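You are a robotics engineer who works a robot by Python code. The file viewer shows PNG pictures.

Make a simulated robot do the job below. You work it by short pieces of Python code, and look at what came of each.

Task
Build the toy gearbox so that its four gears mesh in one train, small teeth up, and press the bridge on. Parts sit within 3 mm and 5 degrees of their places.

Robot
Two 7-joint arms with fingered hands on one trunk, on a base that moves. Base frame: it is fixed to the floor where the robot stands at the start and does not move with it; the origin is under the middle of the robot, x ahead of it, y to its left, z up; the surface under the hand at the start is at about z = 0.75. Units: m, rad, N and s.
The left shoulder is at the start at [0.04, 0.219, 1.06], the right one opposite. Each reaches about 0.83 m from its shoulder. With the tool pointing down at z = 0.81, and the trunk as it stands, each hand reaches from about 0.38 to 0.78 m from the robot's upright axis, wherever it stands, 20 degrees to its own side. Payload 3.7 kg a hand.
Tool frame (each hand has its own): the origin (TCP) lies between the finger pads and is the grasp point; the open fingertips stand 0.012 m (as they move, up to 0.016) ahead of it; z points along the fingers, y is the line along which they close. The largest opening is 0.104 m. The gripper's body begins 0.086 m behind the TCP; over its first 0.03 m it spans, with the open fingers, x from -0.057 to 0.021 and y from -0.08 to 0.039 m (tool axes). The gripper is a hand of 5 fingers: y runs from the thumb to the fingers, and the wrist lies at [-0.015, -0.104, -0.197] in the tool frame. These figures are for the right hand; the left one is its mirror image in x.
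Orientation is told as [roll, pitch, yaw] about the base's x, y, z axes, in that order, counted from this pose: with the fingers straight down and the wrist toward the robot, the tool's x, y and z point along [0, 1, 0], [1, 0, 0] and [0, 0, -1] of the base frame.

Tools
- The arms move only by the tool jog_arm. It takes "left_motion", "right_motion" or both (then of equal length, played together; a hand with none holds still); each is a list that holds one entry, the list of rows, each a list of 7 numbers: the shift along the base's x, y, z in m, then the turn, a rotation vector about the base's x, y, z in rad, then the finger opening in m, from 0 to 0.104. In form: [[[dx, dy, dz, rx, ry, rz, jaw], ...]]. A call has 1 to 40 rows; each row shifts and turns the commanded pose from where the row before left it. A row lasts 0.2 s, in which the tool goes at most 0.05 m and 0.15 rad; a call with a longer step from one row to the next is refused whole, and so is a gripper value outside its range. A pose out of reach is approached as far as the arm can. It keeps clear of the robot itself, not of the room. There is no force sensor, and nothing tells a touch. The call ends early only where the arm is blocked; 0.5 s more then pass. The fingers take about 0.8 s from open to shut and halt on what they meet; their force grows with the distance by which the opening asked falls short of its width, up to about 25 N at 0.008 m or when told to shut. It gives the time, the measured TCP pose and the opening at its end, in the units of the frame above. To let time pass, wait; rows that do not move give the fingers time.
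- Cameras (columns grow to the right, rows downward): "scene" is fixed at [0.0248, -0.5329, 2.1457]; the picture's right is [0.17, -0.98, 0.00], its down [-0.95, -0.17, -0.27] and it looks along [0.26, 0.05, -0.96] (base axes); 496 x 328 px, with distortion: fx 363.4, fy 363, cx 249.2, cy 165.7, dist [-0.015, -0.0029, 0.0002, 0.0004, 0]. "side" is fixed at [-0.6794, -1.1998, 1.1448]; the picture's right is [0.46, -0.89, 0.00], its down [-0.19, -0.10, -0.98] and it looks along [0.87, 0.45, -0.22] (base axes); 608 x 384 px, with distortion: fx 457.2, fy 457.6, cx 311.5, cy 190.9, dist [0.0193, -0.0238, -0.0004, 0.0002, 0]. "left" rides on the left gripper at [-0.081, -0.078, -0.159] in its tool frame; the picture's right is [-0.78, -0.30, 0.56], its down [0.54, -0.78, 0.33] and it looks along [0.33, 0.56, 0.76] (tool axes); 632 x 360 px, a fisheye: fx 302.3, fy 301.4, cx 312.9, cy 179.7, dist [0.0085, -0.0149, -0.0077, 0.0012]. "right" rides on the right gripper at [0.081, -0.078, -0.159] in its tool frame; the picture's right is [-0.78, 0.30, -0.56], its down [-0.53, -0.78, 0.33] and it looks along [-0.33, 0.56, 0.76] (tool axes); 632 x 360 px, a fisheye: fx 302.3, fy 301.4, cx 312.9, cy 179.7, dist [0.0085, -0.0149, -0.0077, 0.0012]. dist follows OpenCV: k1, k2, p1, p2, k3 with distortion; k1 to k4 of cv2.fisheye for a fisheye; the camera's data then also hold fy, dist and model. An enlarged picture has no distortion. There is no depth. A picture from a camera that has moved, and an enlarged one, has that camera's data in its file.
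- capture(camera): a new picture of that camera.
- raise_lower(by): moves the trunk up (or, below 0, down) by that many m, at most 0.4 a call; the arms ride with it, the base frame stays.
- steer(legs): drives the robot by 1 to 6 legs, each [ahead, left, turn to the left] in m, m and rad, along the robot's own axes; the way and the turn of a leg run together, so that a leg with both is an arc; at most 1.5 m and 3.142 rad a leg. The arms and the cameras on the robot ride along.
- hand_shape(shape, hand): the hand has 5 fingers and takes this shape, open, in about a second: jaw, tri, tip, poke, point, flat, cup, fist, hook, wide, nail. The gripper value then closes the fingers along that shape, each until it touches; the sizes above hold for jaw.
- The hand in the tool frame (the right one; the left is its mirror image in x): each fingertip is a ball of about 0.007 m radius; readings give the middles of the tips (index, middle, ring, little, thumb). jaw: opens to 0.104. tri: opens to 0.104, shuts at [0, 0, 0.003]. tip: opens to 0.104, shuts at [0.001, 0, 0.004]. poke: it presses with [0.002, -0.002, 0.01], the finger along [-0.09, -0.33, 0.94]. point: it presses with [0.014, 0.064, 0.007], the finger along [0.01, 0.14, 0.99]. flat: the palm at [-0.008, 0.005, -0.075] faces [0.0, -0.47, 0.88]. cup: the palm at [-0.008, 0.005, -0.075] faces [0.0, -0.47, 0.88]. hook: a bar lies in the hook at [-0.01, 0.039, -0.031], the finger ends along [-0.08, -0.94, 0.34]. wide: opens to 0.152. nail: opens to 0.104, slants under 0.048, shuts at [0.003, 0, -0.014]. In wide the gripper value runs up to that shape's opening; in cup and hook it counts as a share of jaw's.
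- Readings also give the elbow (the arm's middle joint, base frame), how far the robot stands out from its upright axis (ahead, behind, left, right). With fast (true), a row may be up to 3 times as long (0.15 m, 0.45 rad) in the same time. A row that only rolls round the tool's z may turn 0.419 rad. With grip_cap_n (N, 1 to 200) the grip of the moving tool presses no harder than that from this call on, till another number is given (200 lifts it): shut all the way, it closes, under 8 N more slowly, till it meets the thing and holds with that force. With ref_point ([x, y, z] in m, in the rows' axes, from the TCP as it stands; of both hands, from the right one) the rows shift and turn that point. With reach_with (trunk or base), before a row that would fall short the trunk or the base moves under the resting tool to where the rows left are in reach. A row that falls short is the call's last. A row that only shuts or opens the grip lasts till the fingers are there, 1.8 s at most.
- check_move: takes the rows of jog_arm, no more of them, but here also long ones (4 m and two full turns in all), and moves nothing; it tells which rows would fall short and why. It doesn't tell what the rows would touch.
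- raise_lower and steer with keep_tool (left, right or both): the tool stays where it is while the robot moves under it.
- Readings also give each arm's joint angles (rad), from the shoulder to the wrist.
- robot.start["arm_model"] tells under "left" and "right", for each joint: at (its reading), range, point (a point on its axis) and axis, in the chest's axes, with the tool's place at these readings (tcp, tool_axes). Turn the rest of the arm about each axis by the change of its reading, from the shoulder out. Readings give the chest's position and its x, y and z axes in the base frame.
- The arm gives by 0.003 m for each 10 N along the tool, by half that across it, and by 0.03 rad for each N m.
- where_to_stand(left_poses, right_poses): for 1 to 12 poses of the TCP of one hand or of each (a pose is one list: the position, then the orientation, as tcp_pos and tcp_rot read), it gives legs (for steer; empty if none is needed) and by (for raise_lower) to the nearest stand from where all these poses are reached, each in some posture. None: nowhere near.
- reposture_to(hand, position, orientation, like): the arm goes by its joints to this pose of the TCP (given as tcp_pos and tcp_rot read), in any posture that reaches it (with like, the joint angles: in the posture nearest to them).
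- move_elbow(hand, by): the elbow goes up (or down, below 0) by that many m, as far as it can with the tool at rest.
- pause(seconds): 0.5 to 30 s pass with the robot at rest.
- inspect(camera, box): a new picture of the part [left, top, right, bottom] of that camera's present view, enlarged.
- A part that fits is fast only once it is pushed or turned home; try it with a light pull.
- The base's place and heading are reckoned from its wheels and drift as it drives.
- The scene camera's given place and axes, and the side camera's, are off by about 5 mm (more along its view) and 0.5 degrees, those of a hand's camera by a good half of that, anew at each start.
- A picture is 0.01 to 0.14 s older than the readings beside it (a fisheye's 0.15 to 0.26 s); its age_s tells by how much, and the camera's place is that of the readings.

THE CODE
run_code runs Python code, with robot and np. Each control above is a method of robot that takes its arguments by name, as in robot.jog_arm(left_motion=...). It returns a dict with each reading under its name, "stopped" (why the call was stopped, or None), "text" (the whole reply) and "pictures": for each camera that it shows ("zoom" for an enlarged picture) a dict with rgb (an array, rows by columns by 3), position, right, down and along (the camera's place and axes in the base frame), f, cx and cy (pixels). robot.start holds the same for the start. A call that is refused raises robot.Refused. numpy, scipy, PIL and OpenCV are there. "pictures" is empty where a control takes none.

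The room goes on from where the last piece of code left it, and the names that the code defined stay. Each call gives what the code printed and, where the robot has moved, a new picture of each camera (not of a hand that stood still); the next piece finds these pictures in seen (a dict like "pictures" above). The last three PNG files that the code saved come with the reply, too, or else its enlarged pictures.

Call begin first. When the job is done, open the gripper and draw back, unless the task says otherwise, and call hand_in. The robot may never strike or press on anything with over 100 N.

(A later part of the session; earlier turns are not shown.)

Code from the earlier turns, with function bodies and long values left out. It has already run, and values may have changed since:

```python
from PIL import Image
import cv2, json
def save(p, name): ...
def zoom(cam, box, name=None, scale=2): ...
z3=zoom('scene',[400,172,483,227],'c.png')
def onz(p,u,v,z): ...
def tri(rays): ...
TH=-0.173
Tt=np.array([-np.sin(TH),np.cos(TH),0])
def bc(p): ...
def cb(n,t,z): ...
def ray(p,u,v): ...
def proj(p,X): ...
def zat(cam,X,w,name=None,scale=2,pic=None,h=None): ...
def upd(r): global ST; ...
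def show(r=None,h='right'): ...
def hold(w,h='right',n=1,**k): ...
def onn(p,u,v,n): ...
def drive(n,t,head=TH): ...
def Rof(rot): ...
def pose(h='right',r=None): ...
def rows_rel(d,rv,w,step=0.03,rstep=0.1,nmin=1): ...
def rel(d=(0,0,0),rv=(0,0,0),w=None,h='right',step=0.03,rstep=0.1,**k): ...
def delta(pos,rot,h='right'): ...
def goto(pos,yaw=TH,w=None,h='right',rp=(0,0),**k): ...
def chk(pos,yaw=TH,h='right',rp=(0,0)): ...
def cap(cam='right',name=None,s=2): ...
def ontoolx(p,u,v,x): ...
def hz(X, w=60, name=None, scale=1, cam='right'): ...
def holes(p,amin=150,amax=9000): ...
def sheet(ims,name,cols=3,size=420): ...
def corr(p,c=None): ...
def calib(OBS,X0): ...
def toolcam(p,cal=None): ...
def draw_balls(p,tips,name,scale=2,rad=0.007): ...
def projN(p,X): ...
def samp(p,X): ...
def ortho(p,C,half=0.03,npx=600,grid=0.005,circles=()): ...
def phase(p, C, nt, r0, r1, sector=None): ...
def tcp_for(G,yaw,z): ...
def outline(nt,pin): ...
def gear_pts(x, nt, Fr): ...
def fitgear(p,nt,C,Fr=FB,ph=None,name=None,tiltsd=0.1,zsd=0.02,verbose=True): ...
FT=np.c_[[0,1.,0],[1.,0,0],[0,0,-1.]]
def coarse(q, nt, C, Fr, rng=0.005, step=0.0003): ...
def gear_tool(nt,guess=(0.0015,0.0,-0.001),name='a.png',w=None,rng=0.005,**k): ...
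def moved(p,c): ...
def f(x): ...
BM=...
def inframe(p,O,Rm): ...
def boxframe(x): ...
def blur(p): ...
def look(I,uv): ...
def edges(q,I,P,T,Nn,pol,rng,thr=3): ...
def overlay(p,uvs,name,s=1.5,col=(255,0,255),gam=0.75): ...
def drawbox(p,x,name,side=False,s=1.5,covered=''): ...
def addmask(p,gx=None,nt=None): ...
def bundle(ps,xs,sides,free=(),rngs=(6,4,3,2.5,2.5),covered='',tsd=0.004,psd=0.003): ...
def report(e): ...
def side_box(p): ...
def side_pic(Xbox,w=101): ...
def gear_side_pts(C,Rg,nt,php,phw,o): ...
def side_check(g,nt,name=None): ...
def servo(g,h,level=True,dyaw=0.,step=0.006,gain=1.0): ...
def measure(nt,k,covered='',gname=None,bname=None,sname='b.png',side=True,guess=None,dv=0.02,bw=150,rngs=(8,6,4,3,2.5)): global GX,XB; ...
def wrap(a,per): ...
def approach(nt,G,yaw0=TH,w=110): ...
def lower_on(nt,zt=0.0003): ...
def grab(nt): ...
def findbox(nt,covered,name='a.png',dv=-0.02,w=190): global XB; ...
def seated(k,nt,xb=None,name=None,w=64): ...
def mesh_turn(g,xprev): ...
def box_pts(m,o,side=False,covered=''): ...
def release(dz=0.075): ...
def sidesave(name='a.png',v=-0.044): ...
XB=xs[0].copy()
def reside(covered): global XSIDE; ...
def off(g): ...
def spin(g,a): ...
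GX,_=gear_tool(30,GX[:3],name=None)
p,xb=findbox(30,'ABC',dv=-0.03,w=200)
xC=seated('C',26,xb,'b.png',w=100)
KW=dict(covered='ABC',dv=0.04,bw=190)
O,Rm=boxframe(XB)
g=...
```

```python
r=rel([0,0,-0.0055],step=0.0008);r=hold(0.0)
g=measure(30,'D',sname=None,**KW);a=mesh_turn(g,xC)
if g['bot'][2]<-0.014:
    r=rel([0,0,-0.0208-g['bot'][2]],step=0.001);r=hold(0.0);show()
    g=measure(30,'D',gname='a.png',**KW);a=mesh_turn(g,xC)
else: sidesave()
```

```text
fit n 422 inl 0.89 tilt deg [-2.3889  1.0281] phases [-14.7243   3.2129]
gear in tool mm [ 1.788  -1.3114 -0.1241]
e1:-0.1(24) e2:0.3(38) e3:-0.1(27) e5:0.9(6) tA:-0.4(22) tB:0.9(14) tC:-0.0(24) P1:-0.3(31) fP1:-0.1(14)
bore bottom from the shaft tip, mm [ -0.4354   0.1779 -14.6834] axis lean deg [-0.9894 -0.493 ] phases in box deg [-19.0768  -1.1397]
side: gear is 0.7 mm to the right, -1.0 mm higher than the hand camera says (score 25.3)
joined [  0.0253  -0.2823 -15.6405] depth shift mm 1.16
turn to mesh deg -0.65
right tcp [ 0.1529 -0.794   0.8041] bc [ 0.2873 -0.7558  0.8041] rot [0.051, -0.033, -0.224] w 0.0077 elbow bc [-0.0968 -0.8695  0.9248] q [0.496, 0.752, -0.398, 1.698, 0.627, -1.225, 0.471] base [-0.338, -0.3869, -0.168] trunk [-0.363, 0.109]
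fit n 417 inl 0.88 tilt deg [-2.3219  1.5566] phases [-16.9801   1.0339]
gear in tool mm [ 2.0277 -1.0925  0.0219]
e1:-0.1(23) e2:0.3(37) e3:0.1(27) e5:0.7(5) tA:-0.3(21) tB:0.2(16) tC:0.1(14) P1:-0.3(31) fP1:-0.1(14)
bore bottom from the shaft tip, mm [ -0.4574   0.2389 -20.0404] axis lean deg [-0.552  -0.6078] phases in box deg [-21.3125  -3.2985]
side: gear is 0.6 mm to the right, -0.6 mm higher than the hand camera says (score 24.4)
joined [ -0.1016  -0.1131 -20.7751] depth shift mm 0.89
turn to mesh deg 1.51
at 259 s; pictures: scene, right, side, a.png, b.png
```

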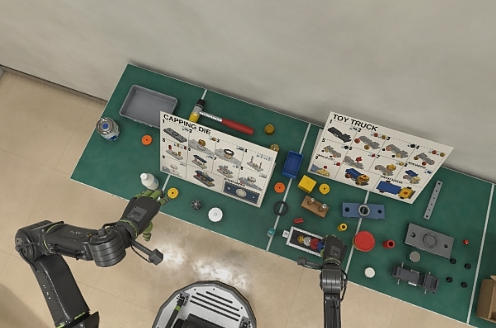

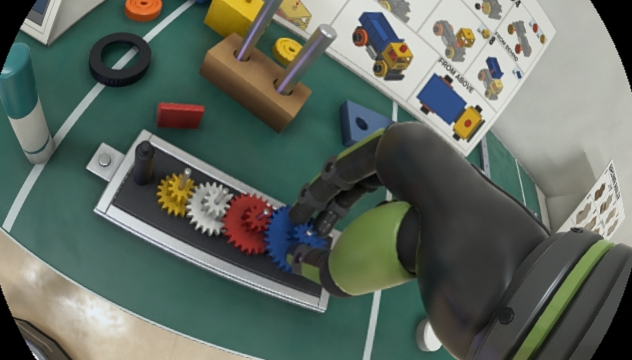

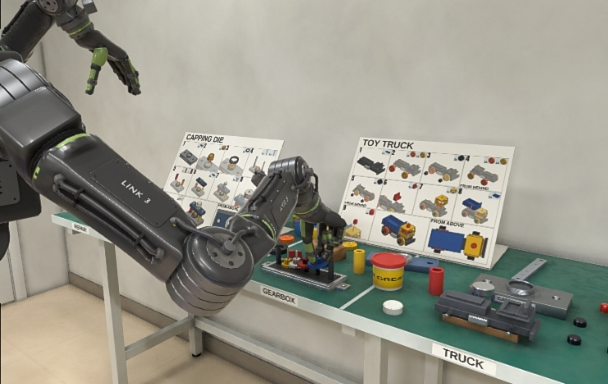

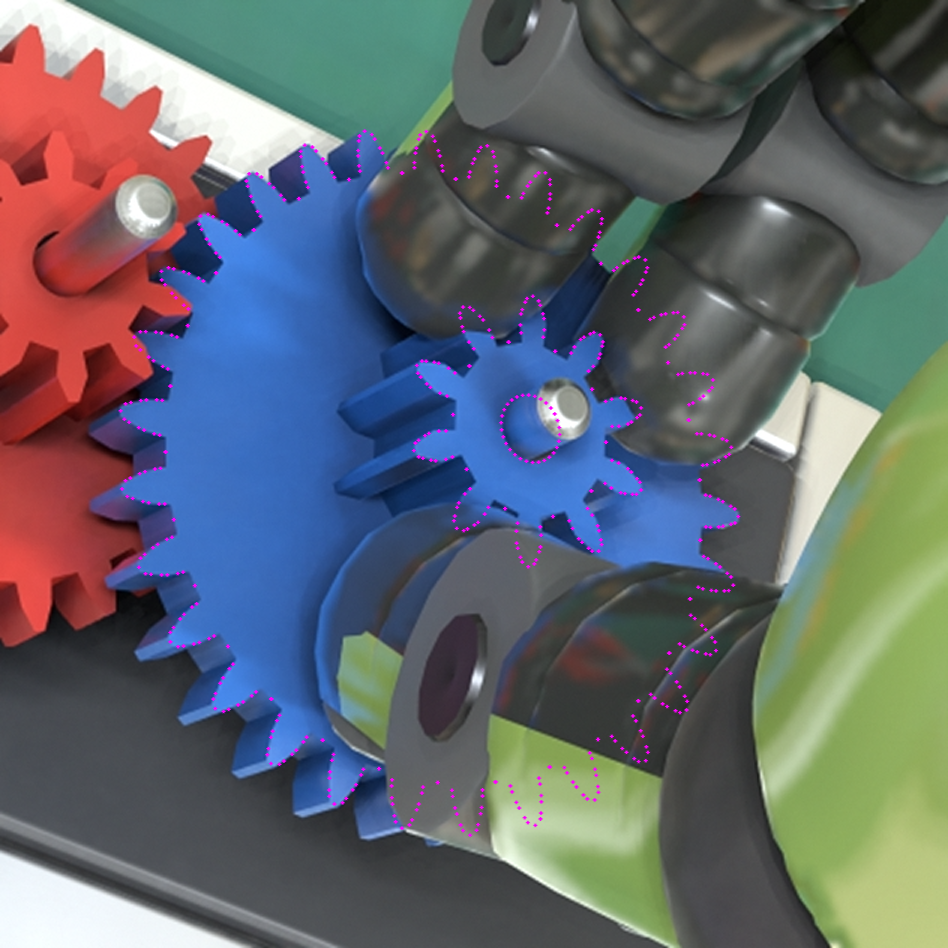

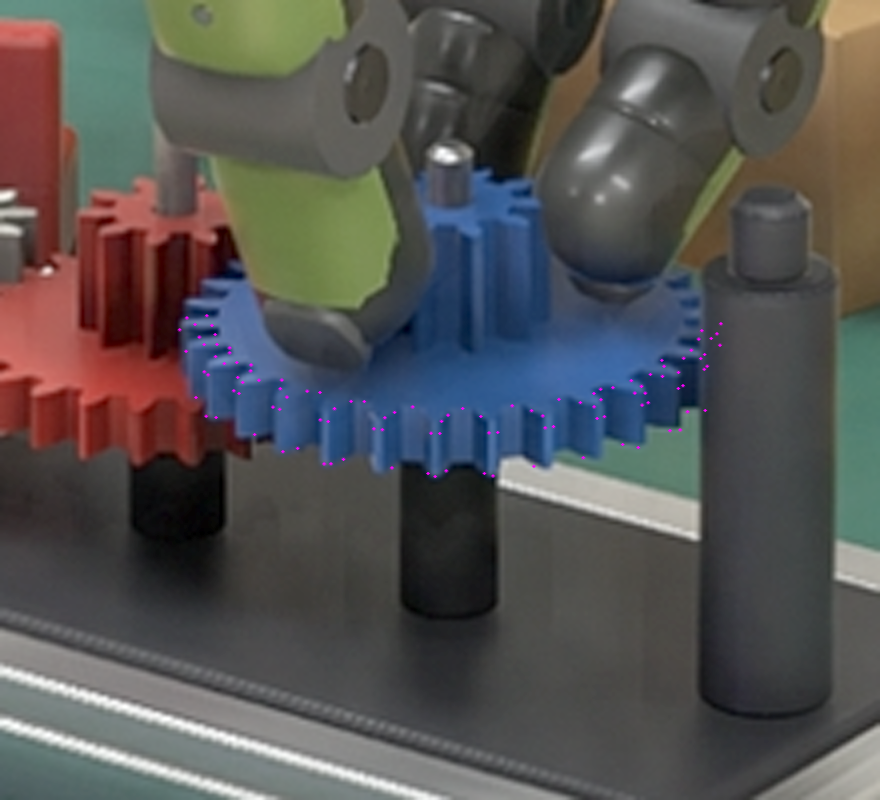

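```python
release()
O,Rm=boxframe(XB);r=goto(O+Rm@np.array([0.045,-0.135,0.065]),XB[3],step=0.02);r=hold(0.024)
PS=sidesave()
p,xb=findbox(None,'ABCD',name=None,dv=-0.045,w=220)
xA=seated('A',18,xb);xB=seated('B',22,xb,w=80);xC=seated('C',26,xb,w=100);xD=seated('D',30,xb,w=110)
for a,b,nt in ((xA,xB,22),(xB,xC,26),(xC,xD,30)): mesh_turn(dict(nt=nt,phw=b[6],yaw=0),a)
Image.fromarray(cv2.resize(p['rgb'],None,fx=2,fy=2,interpolation=cv2.INTER_CUBIC)).save('b.png');PBOX=(p,xb)
```

```text
right tcp [ 0.1509 -0.794   0.8784] bc [ 0.2853 -0.7562  0.8784] rot [0.051, -0.033, -0.224] w 0.024 elbow bc [-0.0746 -0.8779  0.949 ] q [0.628, 0.782, -0.368, 1.772, 0.707, -1.412, 0.478] base [-0.338, -0.3869, -0.168] trunk [-0.363, 0.109]
e1:-0.1(40) e2:0.1(40) e3:-0.1(40) e5:-0.3(16) e10:-0.2(18) e7:0.1(12) e8:0.5(8) e9:-0.3(8) tA:0.9(22) tB:1.5(21) tC:0.7(24) tD:0.5(21) P1:0.1(32) fP1:0.1(14) P2:-0.1(26) fP2:-0.3(12)
box [ 0.1632 -0.7092  0.8081 -0.1458  0.      0.    ] [ 0.2829 -0.6705  0.8081]
fit n 362 inl 0.93 tilt deg [-0.2086  0.0875] phases [16.8447 -1.1484]
A top centre in box mm [  0.1893   0.4102 -27.9623]
fit n 420 inl 0.95 tilt deg [-0.1724  0.0612] phases [-12.741    1.9551]
B top centre in box mm [ -0.0425 -24.2374 -20.9032]
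fit n 452 inl 0.94 tilt deg [0.0139 0.0336] phases [-12.3696   0.1036]
C top centre in box mm [  0.1497 -51.4906 -14.1062]
fit n 612 inl 0.95 tilt deg [-0.0358  0.0684] phases [13.5045 -4.4883]
D top centre in box mm [ -0.0697 -82.2303  -7.4176]
turn to mesh deg -1.43
turn to mesh deg -2.13
turn to mesh deg 2.61
at 265 s; pictures: scene, right, side, a.png, b.png
```

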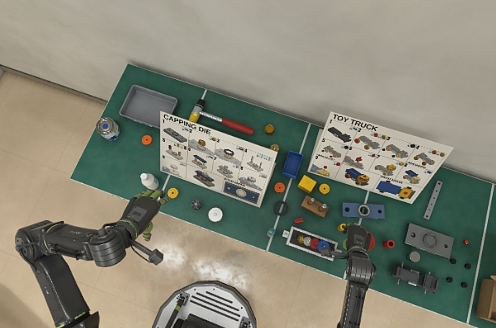

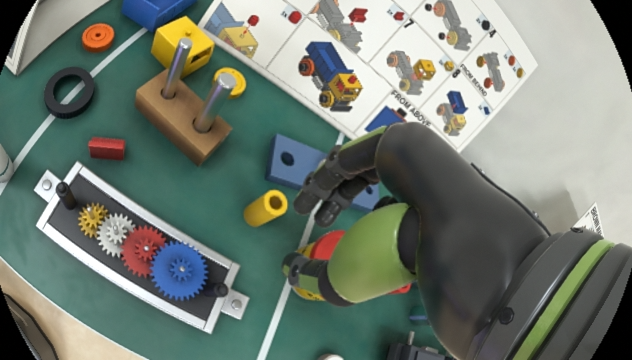

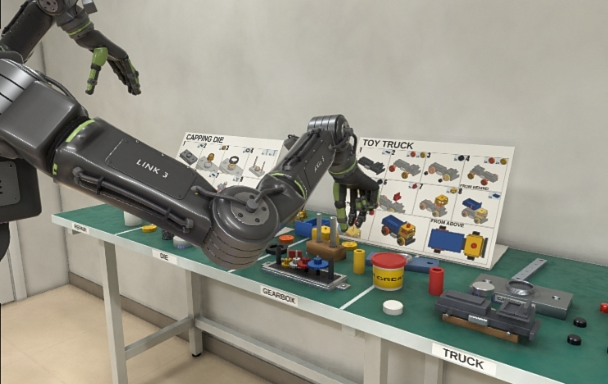

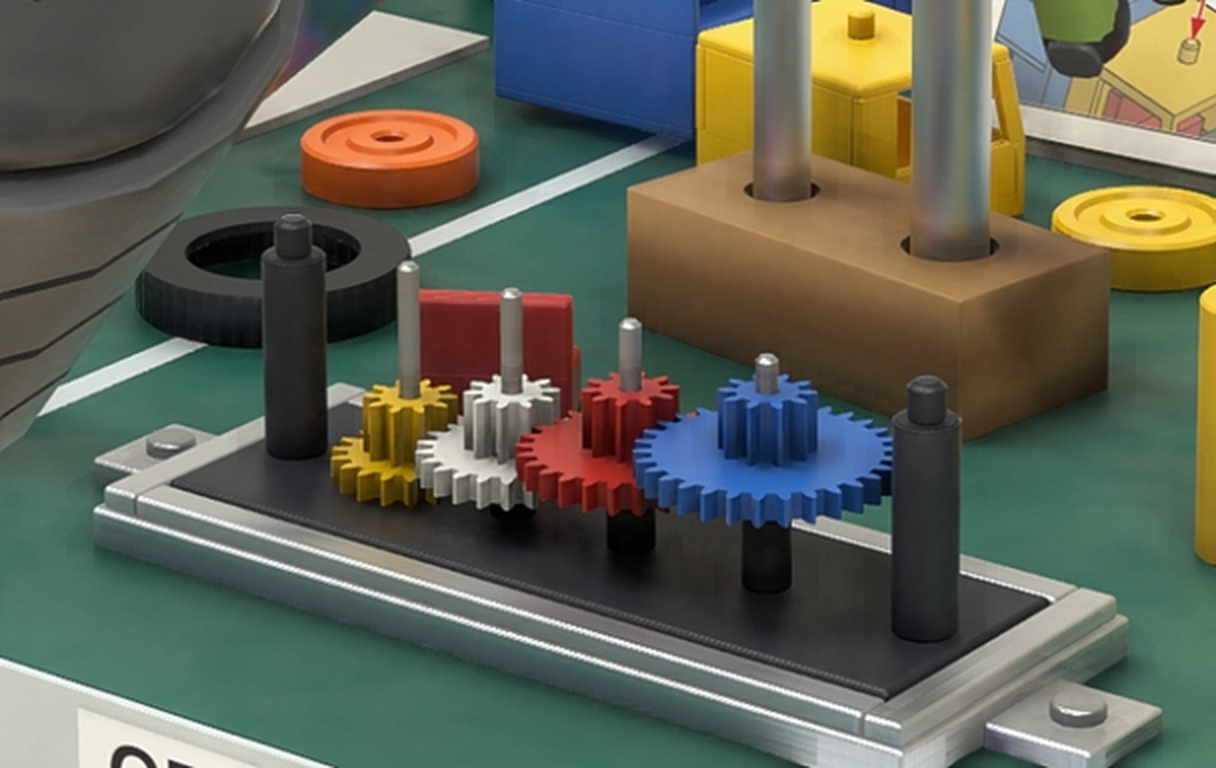

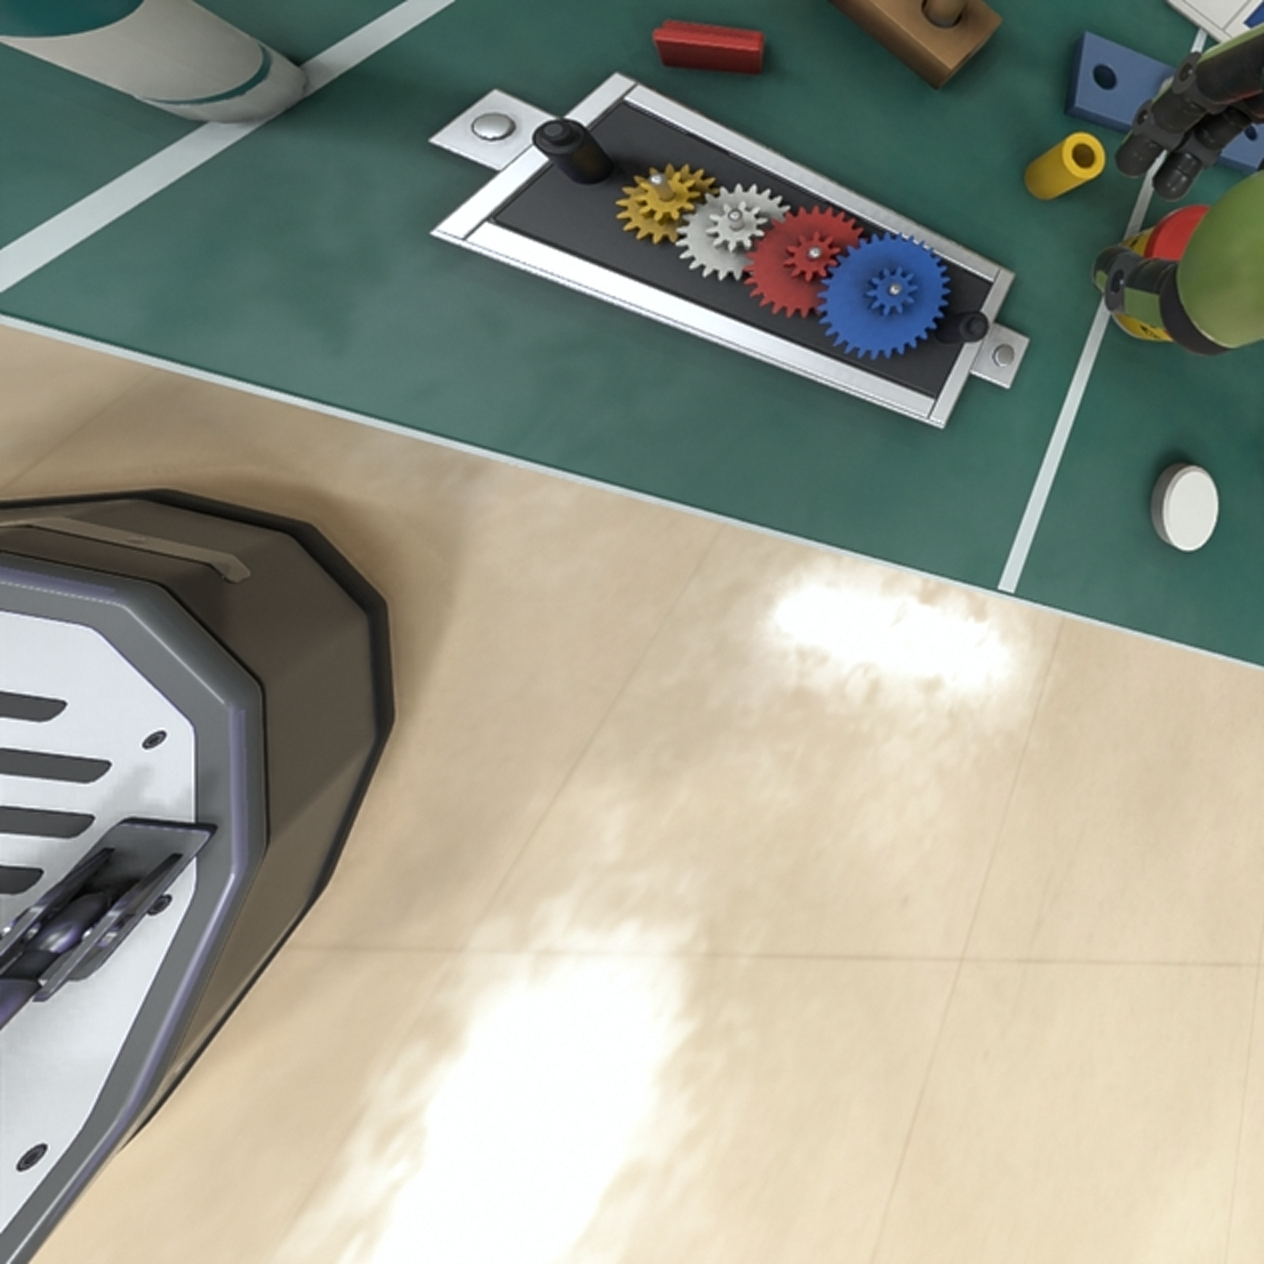

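```python
zb2=zat('side',cb(0.595,-1.106,0.755),101,'a.png')
for u,v in [(443,95),(508,123),(346,561),(282,532)]: print(bc(onz(z3,u/2,v/2,0.759)))
YB=TH+np.radians(83)
print(robot.where_to_stand(right_poses=[list(cb(0.595,-1.106,0.762))+[0,0,YB],list(cb(0.595,-1.106,0.9))+[0,0,YB]])['text'])
```

```text
[ 0.6764 -1.1043  0.759 ]
[ 0.6743 -1.1268  0.759 ]
[ 0.5121 -1.1072  0.759 ]
[ 0.5143 -1.0856  0.759 ]
legs: [[0.3, -0.45, 0.0], [0.0, 0.0, 0.262]]
by: -0.1
at 265 s; pictures: scene, side, a.png
```

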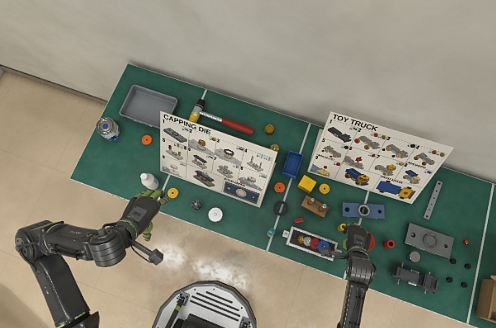

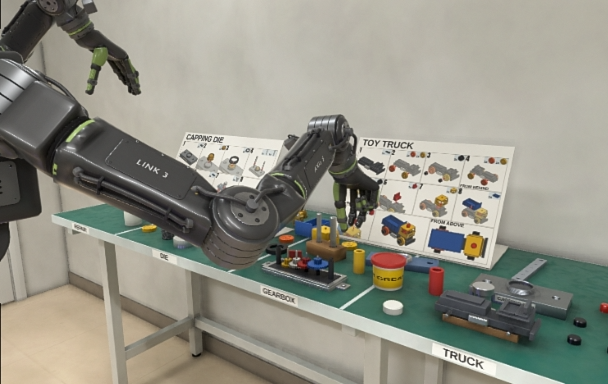

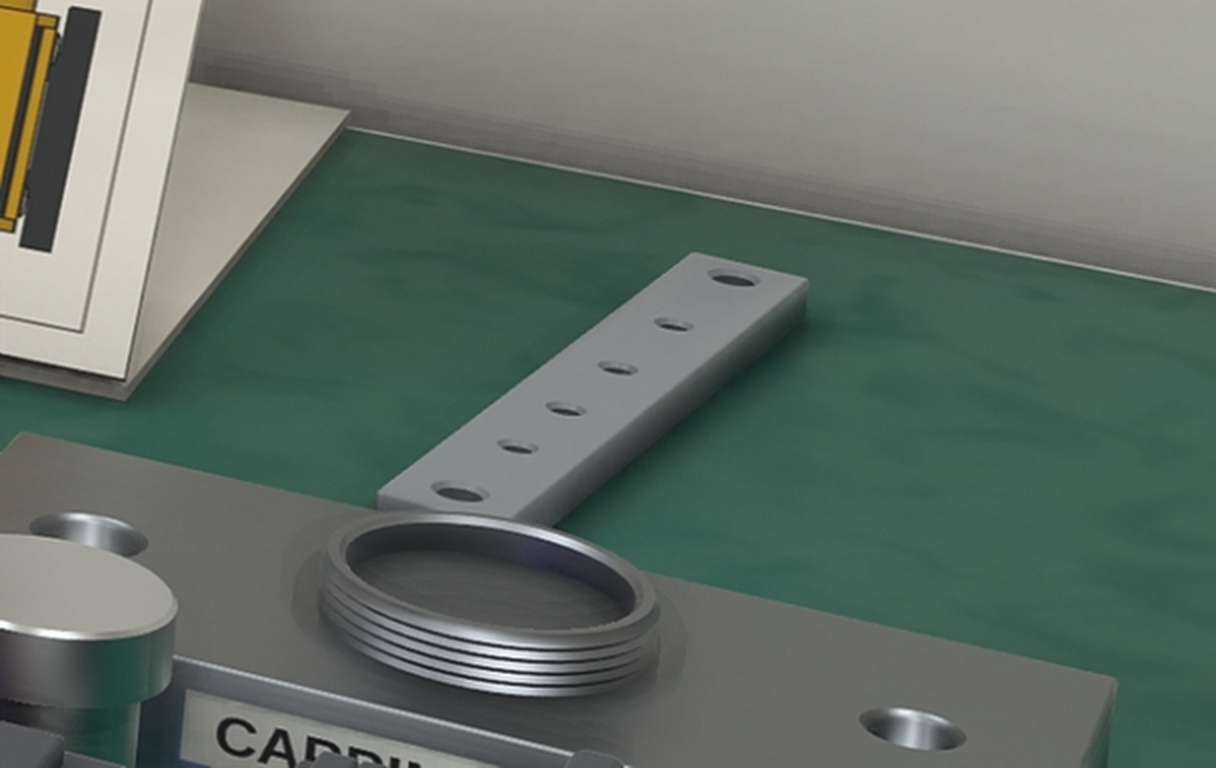

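```python
r=goto(cb(0.29,-0.72,0.95),TH,w=0.04,step=0.025)
r=goto(cb(0.28,-0.66,1.07),TH+0.3,step=0.025);show()
drive(-0.06,-0.44);drive(-0.06,-1.03);show();show(h='left')
```

```text
right tcp [ 0.161  -0.6972  1.0699] bc [ 0.2786 -0.6591  1.0699] rot [-0.005, 0.004, 0.122] w 0.0389 elbow bc [ 0.0288 -0.838   1.057 ] q [1.239, 0.632, -0.553, 1.7, 1.002, -1.805, 0.354] base [-0.338, -0.3869, -0.168] trunk [-0.363, 0.109]
base bc [-0.0587 -0.4449  0.    ] -0.173
base bc [-0.0619 -1.0368  0.    ] -0.169
right tcp [ 0.2638 -1.3171  1.0688] bc [ 0.4866 -1.252   1.0688] rot [-0.005, 0.004, 0.122] w 0.0389 elbow bc [ 0.2351 -1.4333  1.0597] q [1.239, 0.63, -0.553, 1.702, 1.002, -1.805, 0.356] base [-0.2395, -1.0107, -0.169] trunk [-0.364, 0.108]
left tcp [ 0.2109 -0.8864  1.1457] bc [ 0.3603 -0.8369  1.1457] rot [-0.002, 0.002, -0.171] w 0.1036 elbow bc [ 0.1898 -0.5865  1.1871] q [1.801, 0.869, -1.019, 2.056, 1.435, -1.888, 1.091] base [-0.2395, -1.0107, -0.169] trunk [-0.364, 0.108]
at 274 s; pictures: scene, right, left, side
```

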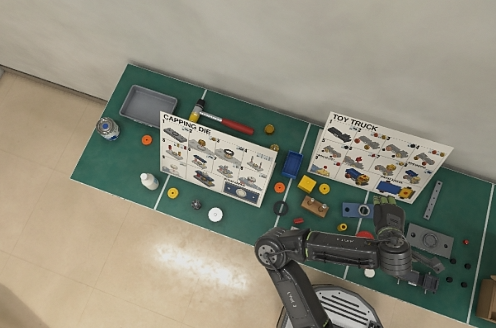

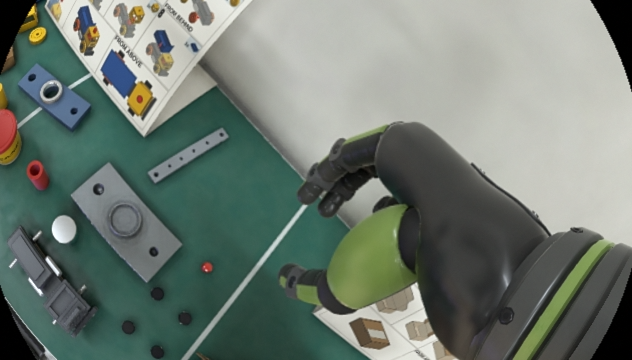

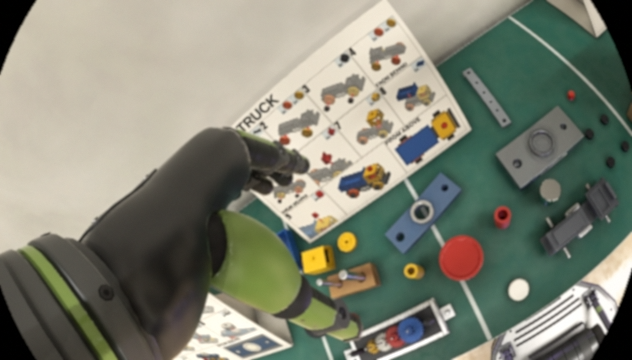

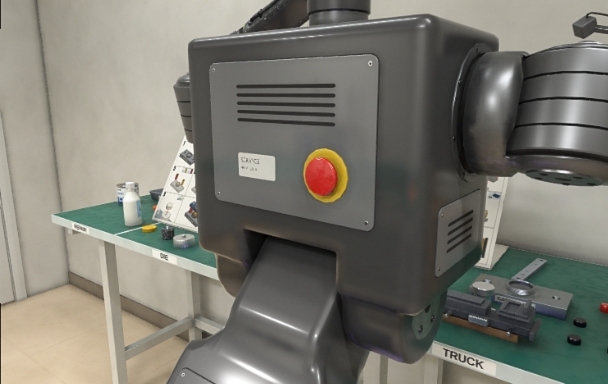

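```python
p=seen['right']
Hs=np.array([onz(p,u,v,0.759) for u,v in [(155,176),(222,135)]]);print([bc(h) for h in Hs],np.linalg.norm(Hs[1]-Hs[0]))
print('board corners',bc(onz(p,145,136,0.752)),bc(onz(p,217,84,0.752)),'third board',bc(onz(p,313,313,0.752)))
drive(-0.03,-0.97);drive(-0.03,-0.97,TH+0.26);show()
BC=Hs.mean(0);d=Hs[0]-Hs[1];YB=np.arctan2(d[1],d[0])-np.pi/2;print(bc(BC),YB,np.degrees(YB-TH))
chk(BC+[0,0,0.2]-Tt*0.03,YB)
```

```text
[array([ 0.5364, -1.0994,  0.759 ]), array([ 0.6836, -1.1141,  0.759 ])] 0.14797444384831626
board corners [ 0.5697 -1.0315  0.752 ] [ 0.7582 -1.02    0.752 ] third board [ 0.5695 -1.4631  0.752 ]
base bc [-0.0246 -0.9663  0.    ] -0.172
base bc [-0.0317 -0.9718  0.    ] 0.091
right tcp [ 0.3624 -1.1254  1.0694] bc [ 0.5507 -1.0462  1.0694] rot [-0.005, 0.001, 0.378] w 0.0389 elbow bc [ 0.3542 -1.2794  1.0577] q [1.239, 0.632, -0.553, 1.703, 1.002, -1.805, 0.356] base [-0.1985, -0.9518, 0.091] trunk [-0.364, 0.108]
[ 0.61   -1.1068  0.759 ] 1.2986018272562023 84.31657382552044
every row is in reach
right fingertips at the last pose, as now bent (base frame): [[0.405, -1.196, 0.954], [0.422, -1.201, 0.954], [0.428, -1.238, 1.013], [0.439, -1.241, 1.02], [0.399, -1.251, 0.955]]
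at 278 s; pictures: scene, right, left, side
```

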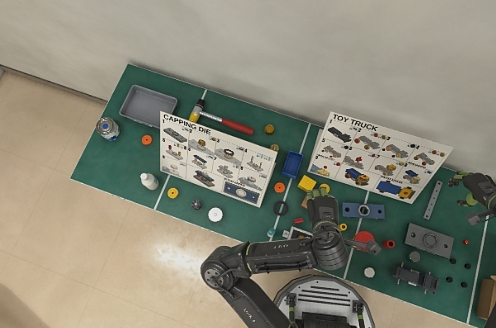

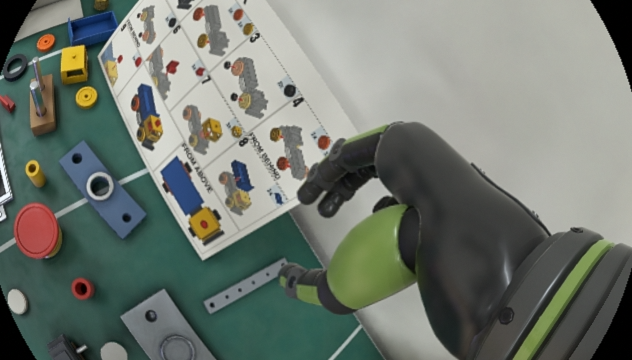

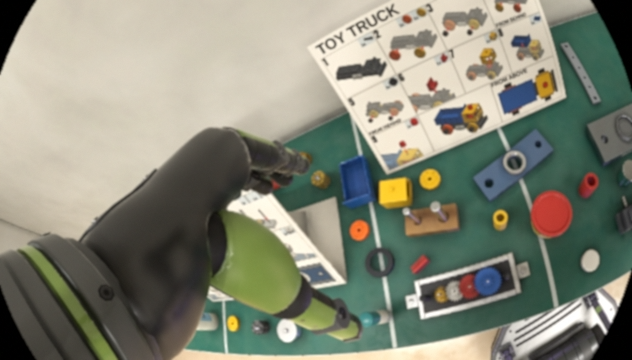

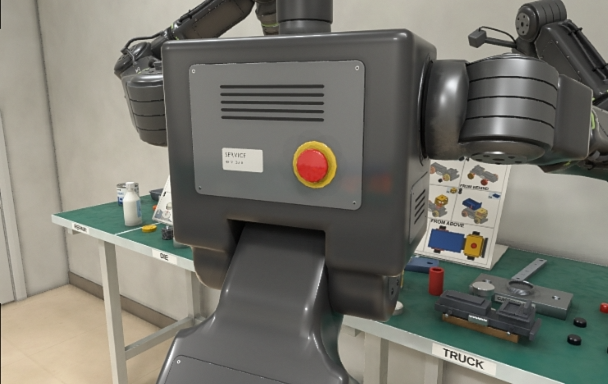

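```python
r=goto(BC+[0,0,0.28]-Tt*0.035,YB,step=0.02,rstep=0.08);show()
chk(BC+[0,0,0.002],YB)
r=goto(BC+[0,0,0.11]-Tt*0.035,YB,step=0.02);r=hold(0.04);show()
PB1=hz(BC,190,'a.png',2)
```

```text
right tcp [ 0.4056 -1.2304  1.0404] bc [ 0.6113 -1.1422  1.0404] rot [0.007, 0.0, 1.3] w 0.0389 elbow bc [ 0.3622 -1.2816  1.0942] q [1.379, 0.635, -0.508, 0.904, 1.4, -1.862, -1.0] base [-0.1985, -0.9518, 0.091] trunk [-0.358, 0.114]
every row is in reach
right fingertips at the last pose, as now bent (base frame): [[0.409, -1.165, 0.755], [0.426, -1.17, 0.755], [0.432, -1.207, 0.814], [0.442, -1.211, 0.821], [0.403, -1.221, 0.756]]
right tcp [ 0.4039 -1.2291  0.8681] bc [ 0.6094 -1.1412  0.8681] rot [0.001, 0.0, 1.299] w 0.0389 elbow bc [ 0.3312 -1.2981  1.0029] q [0.998, 0.653, -0.466, 0.993, 1.381, -1.599, -1.152] base [-0.1985, -0.9518, 0.091] trunk [-0.364, 0.108]
at 283 s; pictures: scene, right, side, a.png
```

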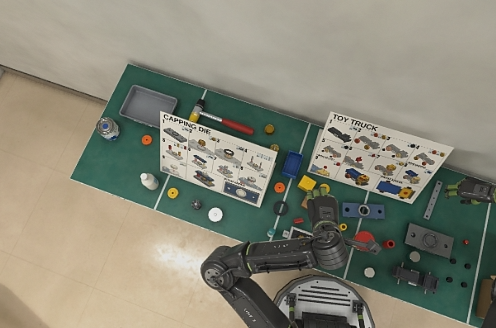

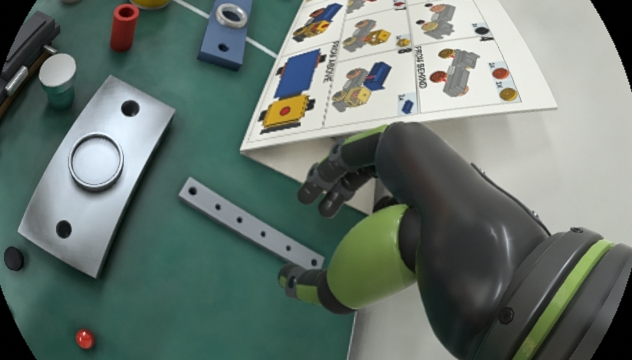

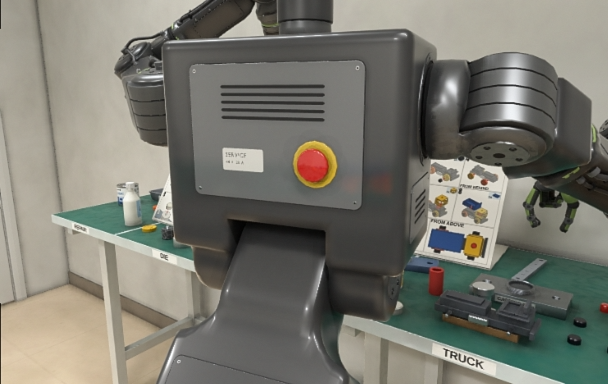

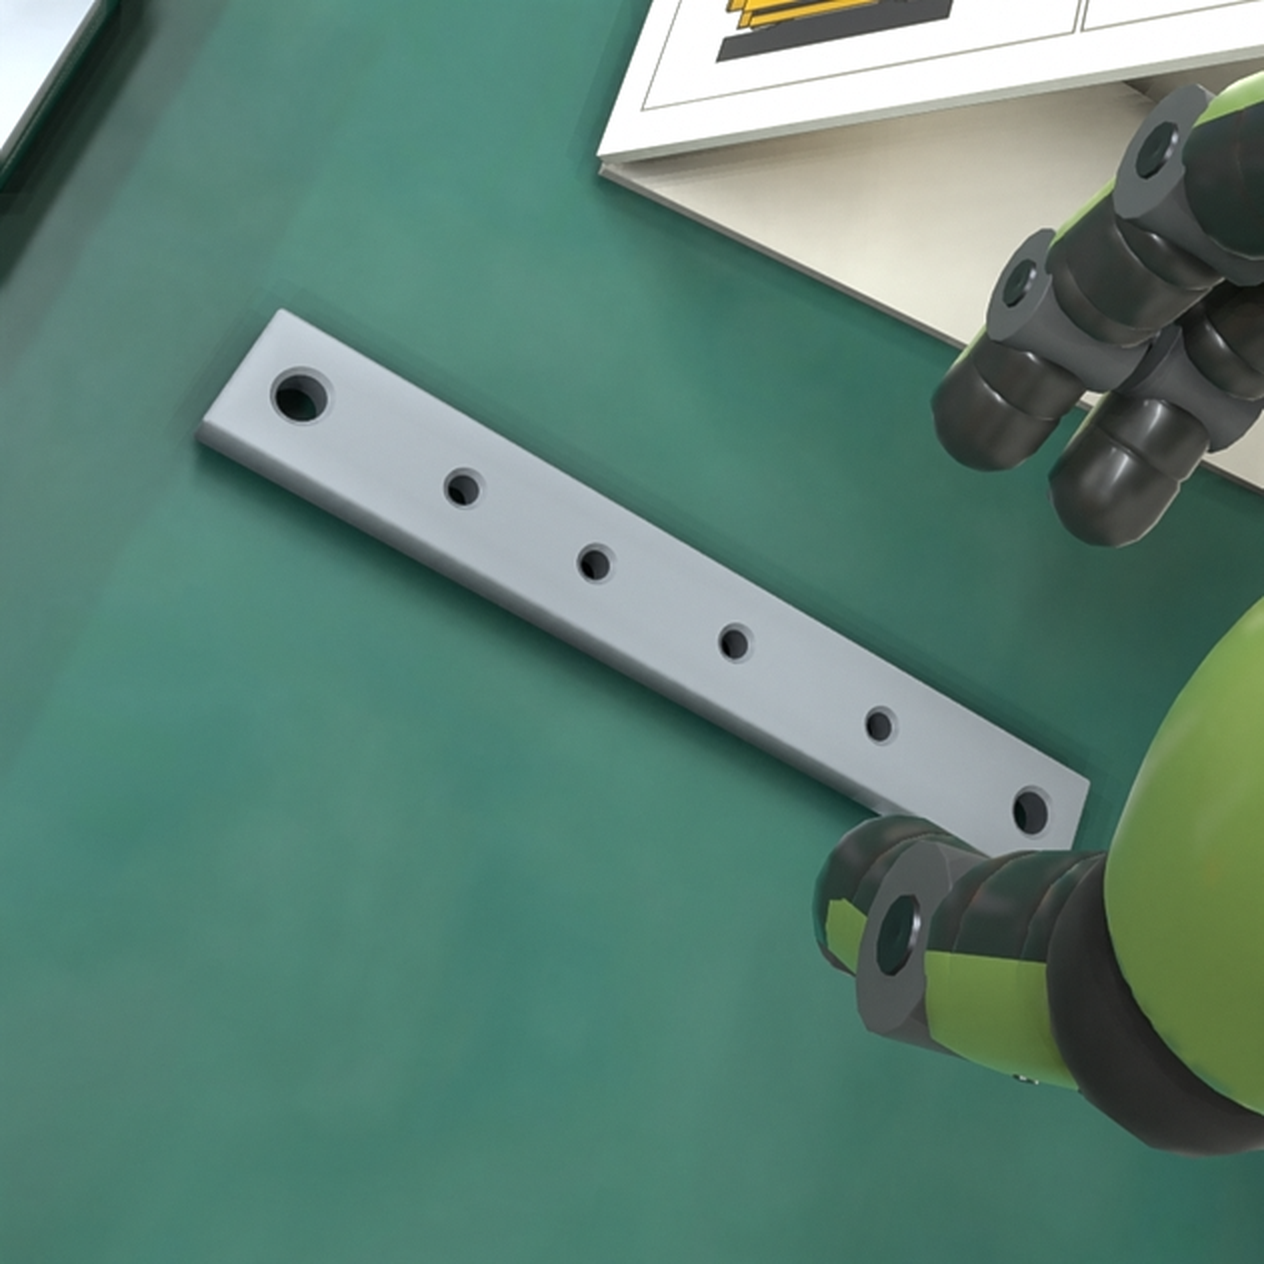

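```python
hp=np.array([(302,396),(464,489),(596,563),(736,643),(881,725),(1032,811)])/2-.25
Hs=np.array([onz(PB1,u,v,0.760) for u,v in hp]);print([bc(h) for h in Hs]);print(np.linalg.norm(np.diff(Hs,axis=0),axis=1)*1000,np.linalg.norm(Hs[0]-Hs[-1]))
print('board corner',bc(onz(PB1,300,85,0.752)),bc(onz(PB1,632,247,0.752)))
RM=dict(w=11.,e1=38.,e2=-126.,rb=4.6,rbi=3.55,rs=3.3,rsi=2.25,dc=1.0,th=8.)
HV=[BM[k] for k in ('vP1','vA','vB','vC','vD','vP2')]
def br_pts(m,o,side=False):
    P=[];T=[];Nn=[];pol=[];tag=[]
    def seg(a,b,n,pl,tg,k):
        a=np.array(a,float);b=np.array(b,float)
        for f in (np.arange(k)+.5)/k: P.append(a+f*(b-a));T.append((b-a)/np.linalg.norm(b-a));Nn.append(n);pol.append(pl);tag.append(tg)
    def arc(v,r,z,tg,pl,k=24):
        for a in np.arange(k)*2*np.pi/k:
            n=np.array([np.cos(a),np.sin(a),0]);P.append(np.array([0,v,z])+r*n);T.append([-n[1],n[0],0]);Nn.append(-n);pol.append(pl);tag.append(tg)
    seg((m['w'],m['e2']+2,-0.3),(m['w'],m['e1']-2,-0.3),(1,0,0),0,'far',50)
    for i,v in enumerate(HV):
        big=i in (0,5);arc(v,m['rbi' if big else 'rsi'],-m['dc'],'h%d'%i,1)
    return np.array(P)/1000,np.array(T,float),np.array(Nn,float),np.array(pol),np.array(tag)
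def fitmodel(p,x,ptsf,M,free=(),rngs=(6,4,3,2.5,2.5),sd=(.003,.003,.003,.02,.02,.02),name=None):
    x=np.array(x,float);x0=x.copy();m=dict(M)
    for rng in rngs:
        q=inframe(p,*boxframe(x));o=q['position']*1000;P,T,Nn,pol,tag=ptsf(m,o);tg,mm,w0=edges(q,blur(p),P,T,Nn,pol,rng)
        if 'mask' in p:
            ij=np.round(tg).astype(int).clip(0,p['mask'].shape[0]-1);w0=w0*(~p['mask'][ij[:,1],ij[:,0]])
        def g(y):
            mm_=dict(m);mm_.update({k:y[6+i]*1000 for i,k in enumerate(free)})
            return ((projN(inframe(p,*boxframe(y[:6])),ptsf(mm_,o)[0] if free else P)-tg)*mm).sum(1)
        def pr(y): return np.r_[(y[:6]-x0)/sd*2,[(y[6+i]*1000-M[k]) for i,k in enumerate(free)]]
        y=np.r_[x,[m[k]/1000 for k in free]];r0=g(y);p0=pr(y);h=1e-5
        J=np.array([(g(y+h*e)-r0)/h for e in np.eye(len(y))]).T;Jp=np.array([(pr(y+h*e)-p0)/h for e in np.eye(len(y))]).T;dy=np.zeros(len(y))
        for it in range(12):
            r_=r0+J@dy;sc=max(0.5,rng/5) if it>2 else rng/2;w=w0/np.sqrt(1+(r_/sc)**2)
            dy=np.linalg.lstsq(np.vstack([J*w[:,None],Jp]),-np.r_[r0*w,p0],rcond=None)[0]
        y=y+dy;x=y[:6];m.update({k:float(y[6+i]*1000) for i,k in enumerate(free)})
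    report((tg,mm,w0,o,P,tag,r_))
    if name: q=inframe(p,*boxframe(x));overlay(p,projN(q,ptsf(m,o)[0]),name,2)
    return x,m
d=Hs[0]-Hs[-1];xr=np.r_[Hs[1],np.arctan2(d[1],d[0])-np.pi/2,0,0]
addmask(PB1)
xr,m=fitmodel(PB1,xr,br_pts,RM,free=('w','rbi','rsi'),sd=(.003,.003,.003,.02,.003,.003),name='a.png');print(xr,m);RM.update(m)
O,Rm=boxframe(xr);q=inframe(PB1,O,Rm)
for u,v in [(282,309),(203,421),(1090,781)]: print(onz(q,u/2-.25,v/2-.25,0)*1000)
o,dd=ray(q,196/2,436/2);print('bottom corner',(o+dd*(-0.011-o[0])/dd[0])*1000)
```

```text
[array([ 0.5388, -1.1057,  0.76  ]), array([ 0.5669, -1.1086,  0.76  ]), array([ 0.5912, -1.1109,  0.76  ]), array([ 0.6187, -1.1137,  0.76  ]), array([ 0.6491, -1.1166,  0.76  ]), array([ 0.6831, -1.12  ,  0.76  ])]
[28.2462 24.3969 27.6323 30.5177 34.1734] 0.14496555648716153
board corner [ 0.5676 -1.0389  0.752 ] [ 0.7293 -1.0299  0.752 ]
far:0.1(29) h0:0.1(24) h1:-0.1(22) h2:0.1(24) h3:0.1(24)
[ 0.3673 -1.1901  0.7617  1.2984 -0.0001  0.    ] {'w': 10.878083834049662, 'e1': 38.0, 'e2': -126.0, 'rb': 4.6, 'rbi': 3.725249038688027, 'rs': 3.3, 'rsi': 2.4653596325479534, 'dc': 1.0, 'th': 8.0}
[10.5157 37.6294  0.    ]
[-11.0154  37.7618   0.    ]
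[  10.6803 -125.8363    0.    ]
bottom corner [-11.      37.314   -7.2758]
at 283 s; pictures: a.png
```

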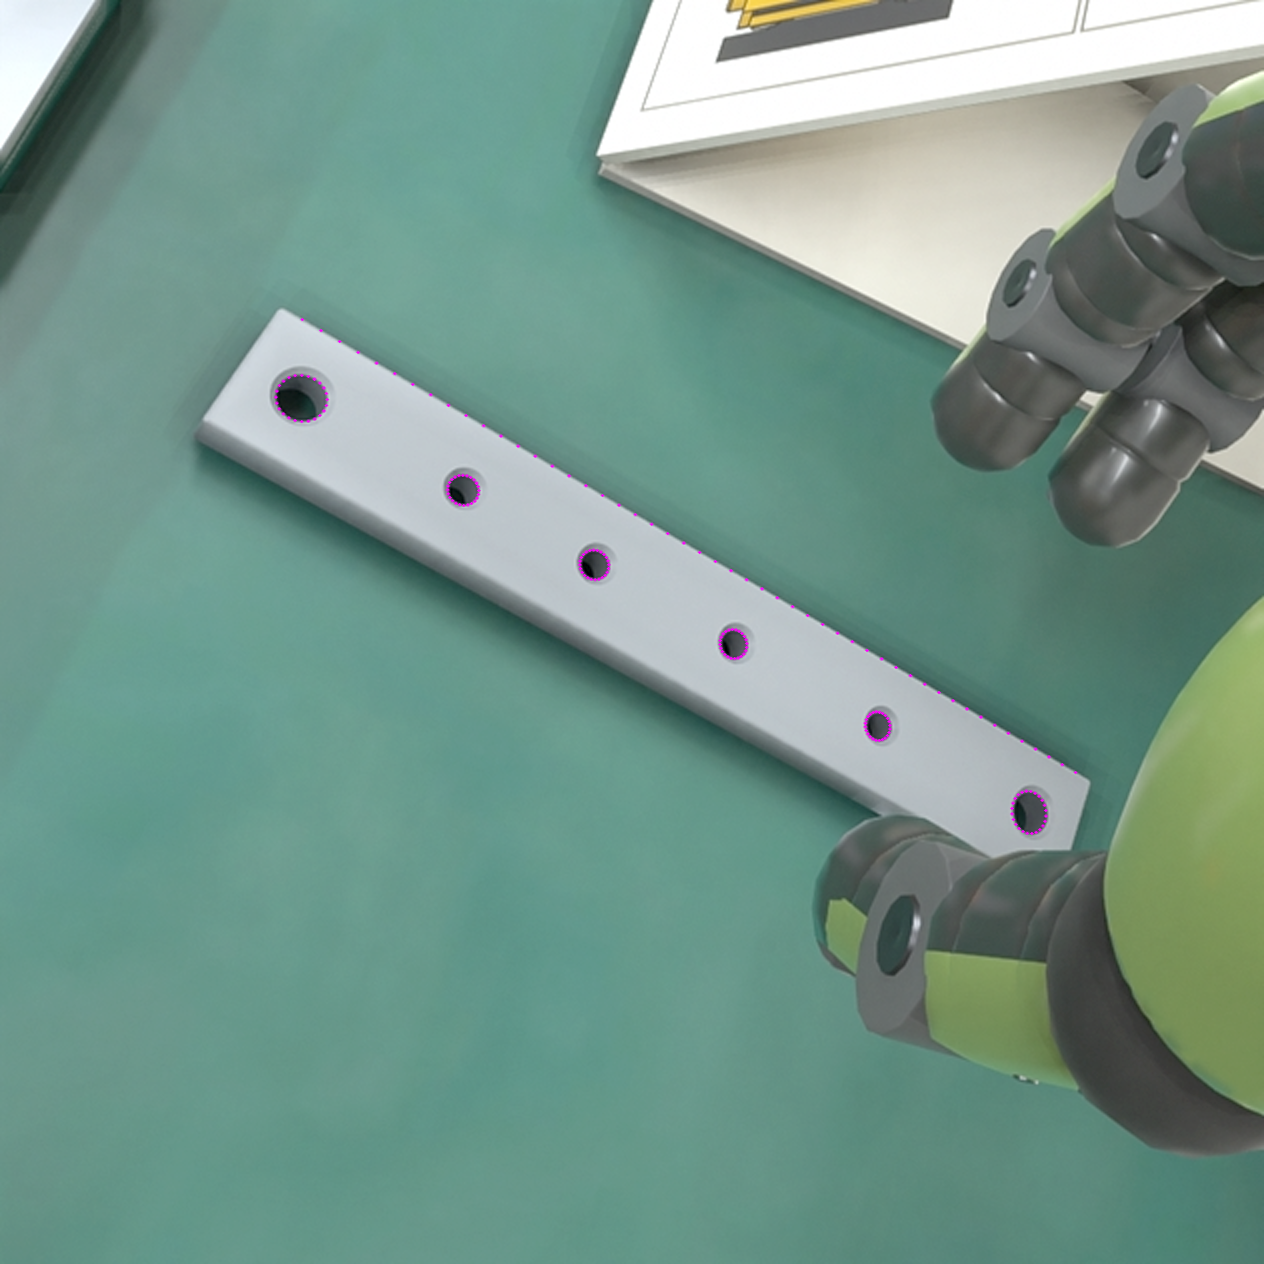

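```python
O,Rm=boxframe(xr);Cb=O+Rm@np.array([0,-0.044,0]);YB=xr[3]
r=goto([Cb[0],Cb[1],0.84]-Tt*0.01,YB,w=0.034,step=0.015)
r=goto([Cb[0],Cb[1],0.785],YB,step=0.012);r=hold(0.034);show()
def bridge_tool(xt,name='a.png',w=190,mask=None,rngs=(8,6,4,3,2.5,2.5),dv=0.0):
    # xt: the bridge's frame in the 'ahead, left, up' tool axes (origin at the TCP)
    tp,tR=pose();O,Rm=boxframe(xt);p=hz(tp+tR@FT@(O+Rm@np.array([0,dv,0])),w);addmask(p)
    q=inframe(toolcam(p),np.zeros(3),FT)
    x,_=fitmodel(q,xt,br_pts,RM,rngs=rngs,sd=(.003,.003,.003,.03,.03,.03),name=name);O,Rm=boxframe(x)
    print('bridge middle in tool (ahead,left,up) mm',(O+Rm@np.array([0,-0.044,0]))*1000,'yaw, roll(about ahead), pitch deg',np.degrees(x[3:]));return x,p
tp,tR=pose();F=tR@FT;xt=np.r_[F.T@(O-tp),0,0,0]
xt,pt=bridge_tool(xt)
```

```text
right tcp [ 0.41   -1.2031  0.7843] bc [ 0.611  -1.1146  0.7843] rot [0.0, -0.004, 1.299] w 0.0342 elbow bc [ 0.3268 -1.2751  0.9674] q [0.915, 0.569, -0.487, 0.894, 1.344, -1.456, -1.246] base [-0.1985, -0.9518, 0.091] trunk [-0.358, 0.114]
far:0.1(20) h0:0.1(24) h1:-0.2(24) h2:-0.1(16)
bridge middle in tool (ahead,left,up) mm [  0.6576  -1.1933 -21.5004] yaw, roll(about ahead), pitch deg [-0.1268 -0.3469  0.5504]
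at 286 s; pictures: scene, right, side, a.png
```

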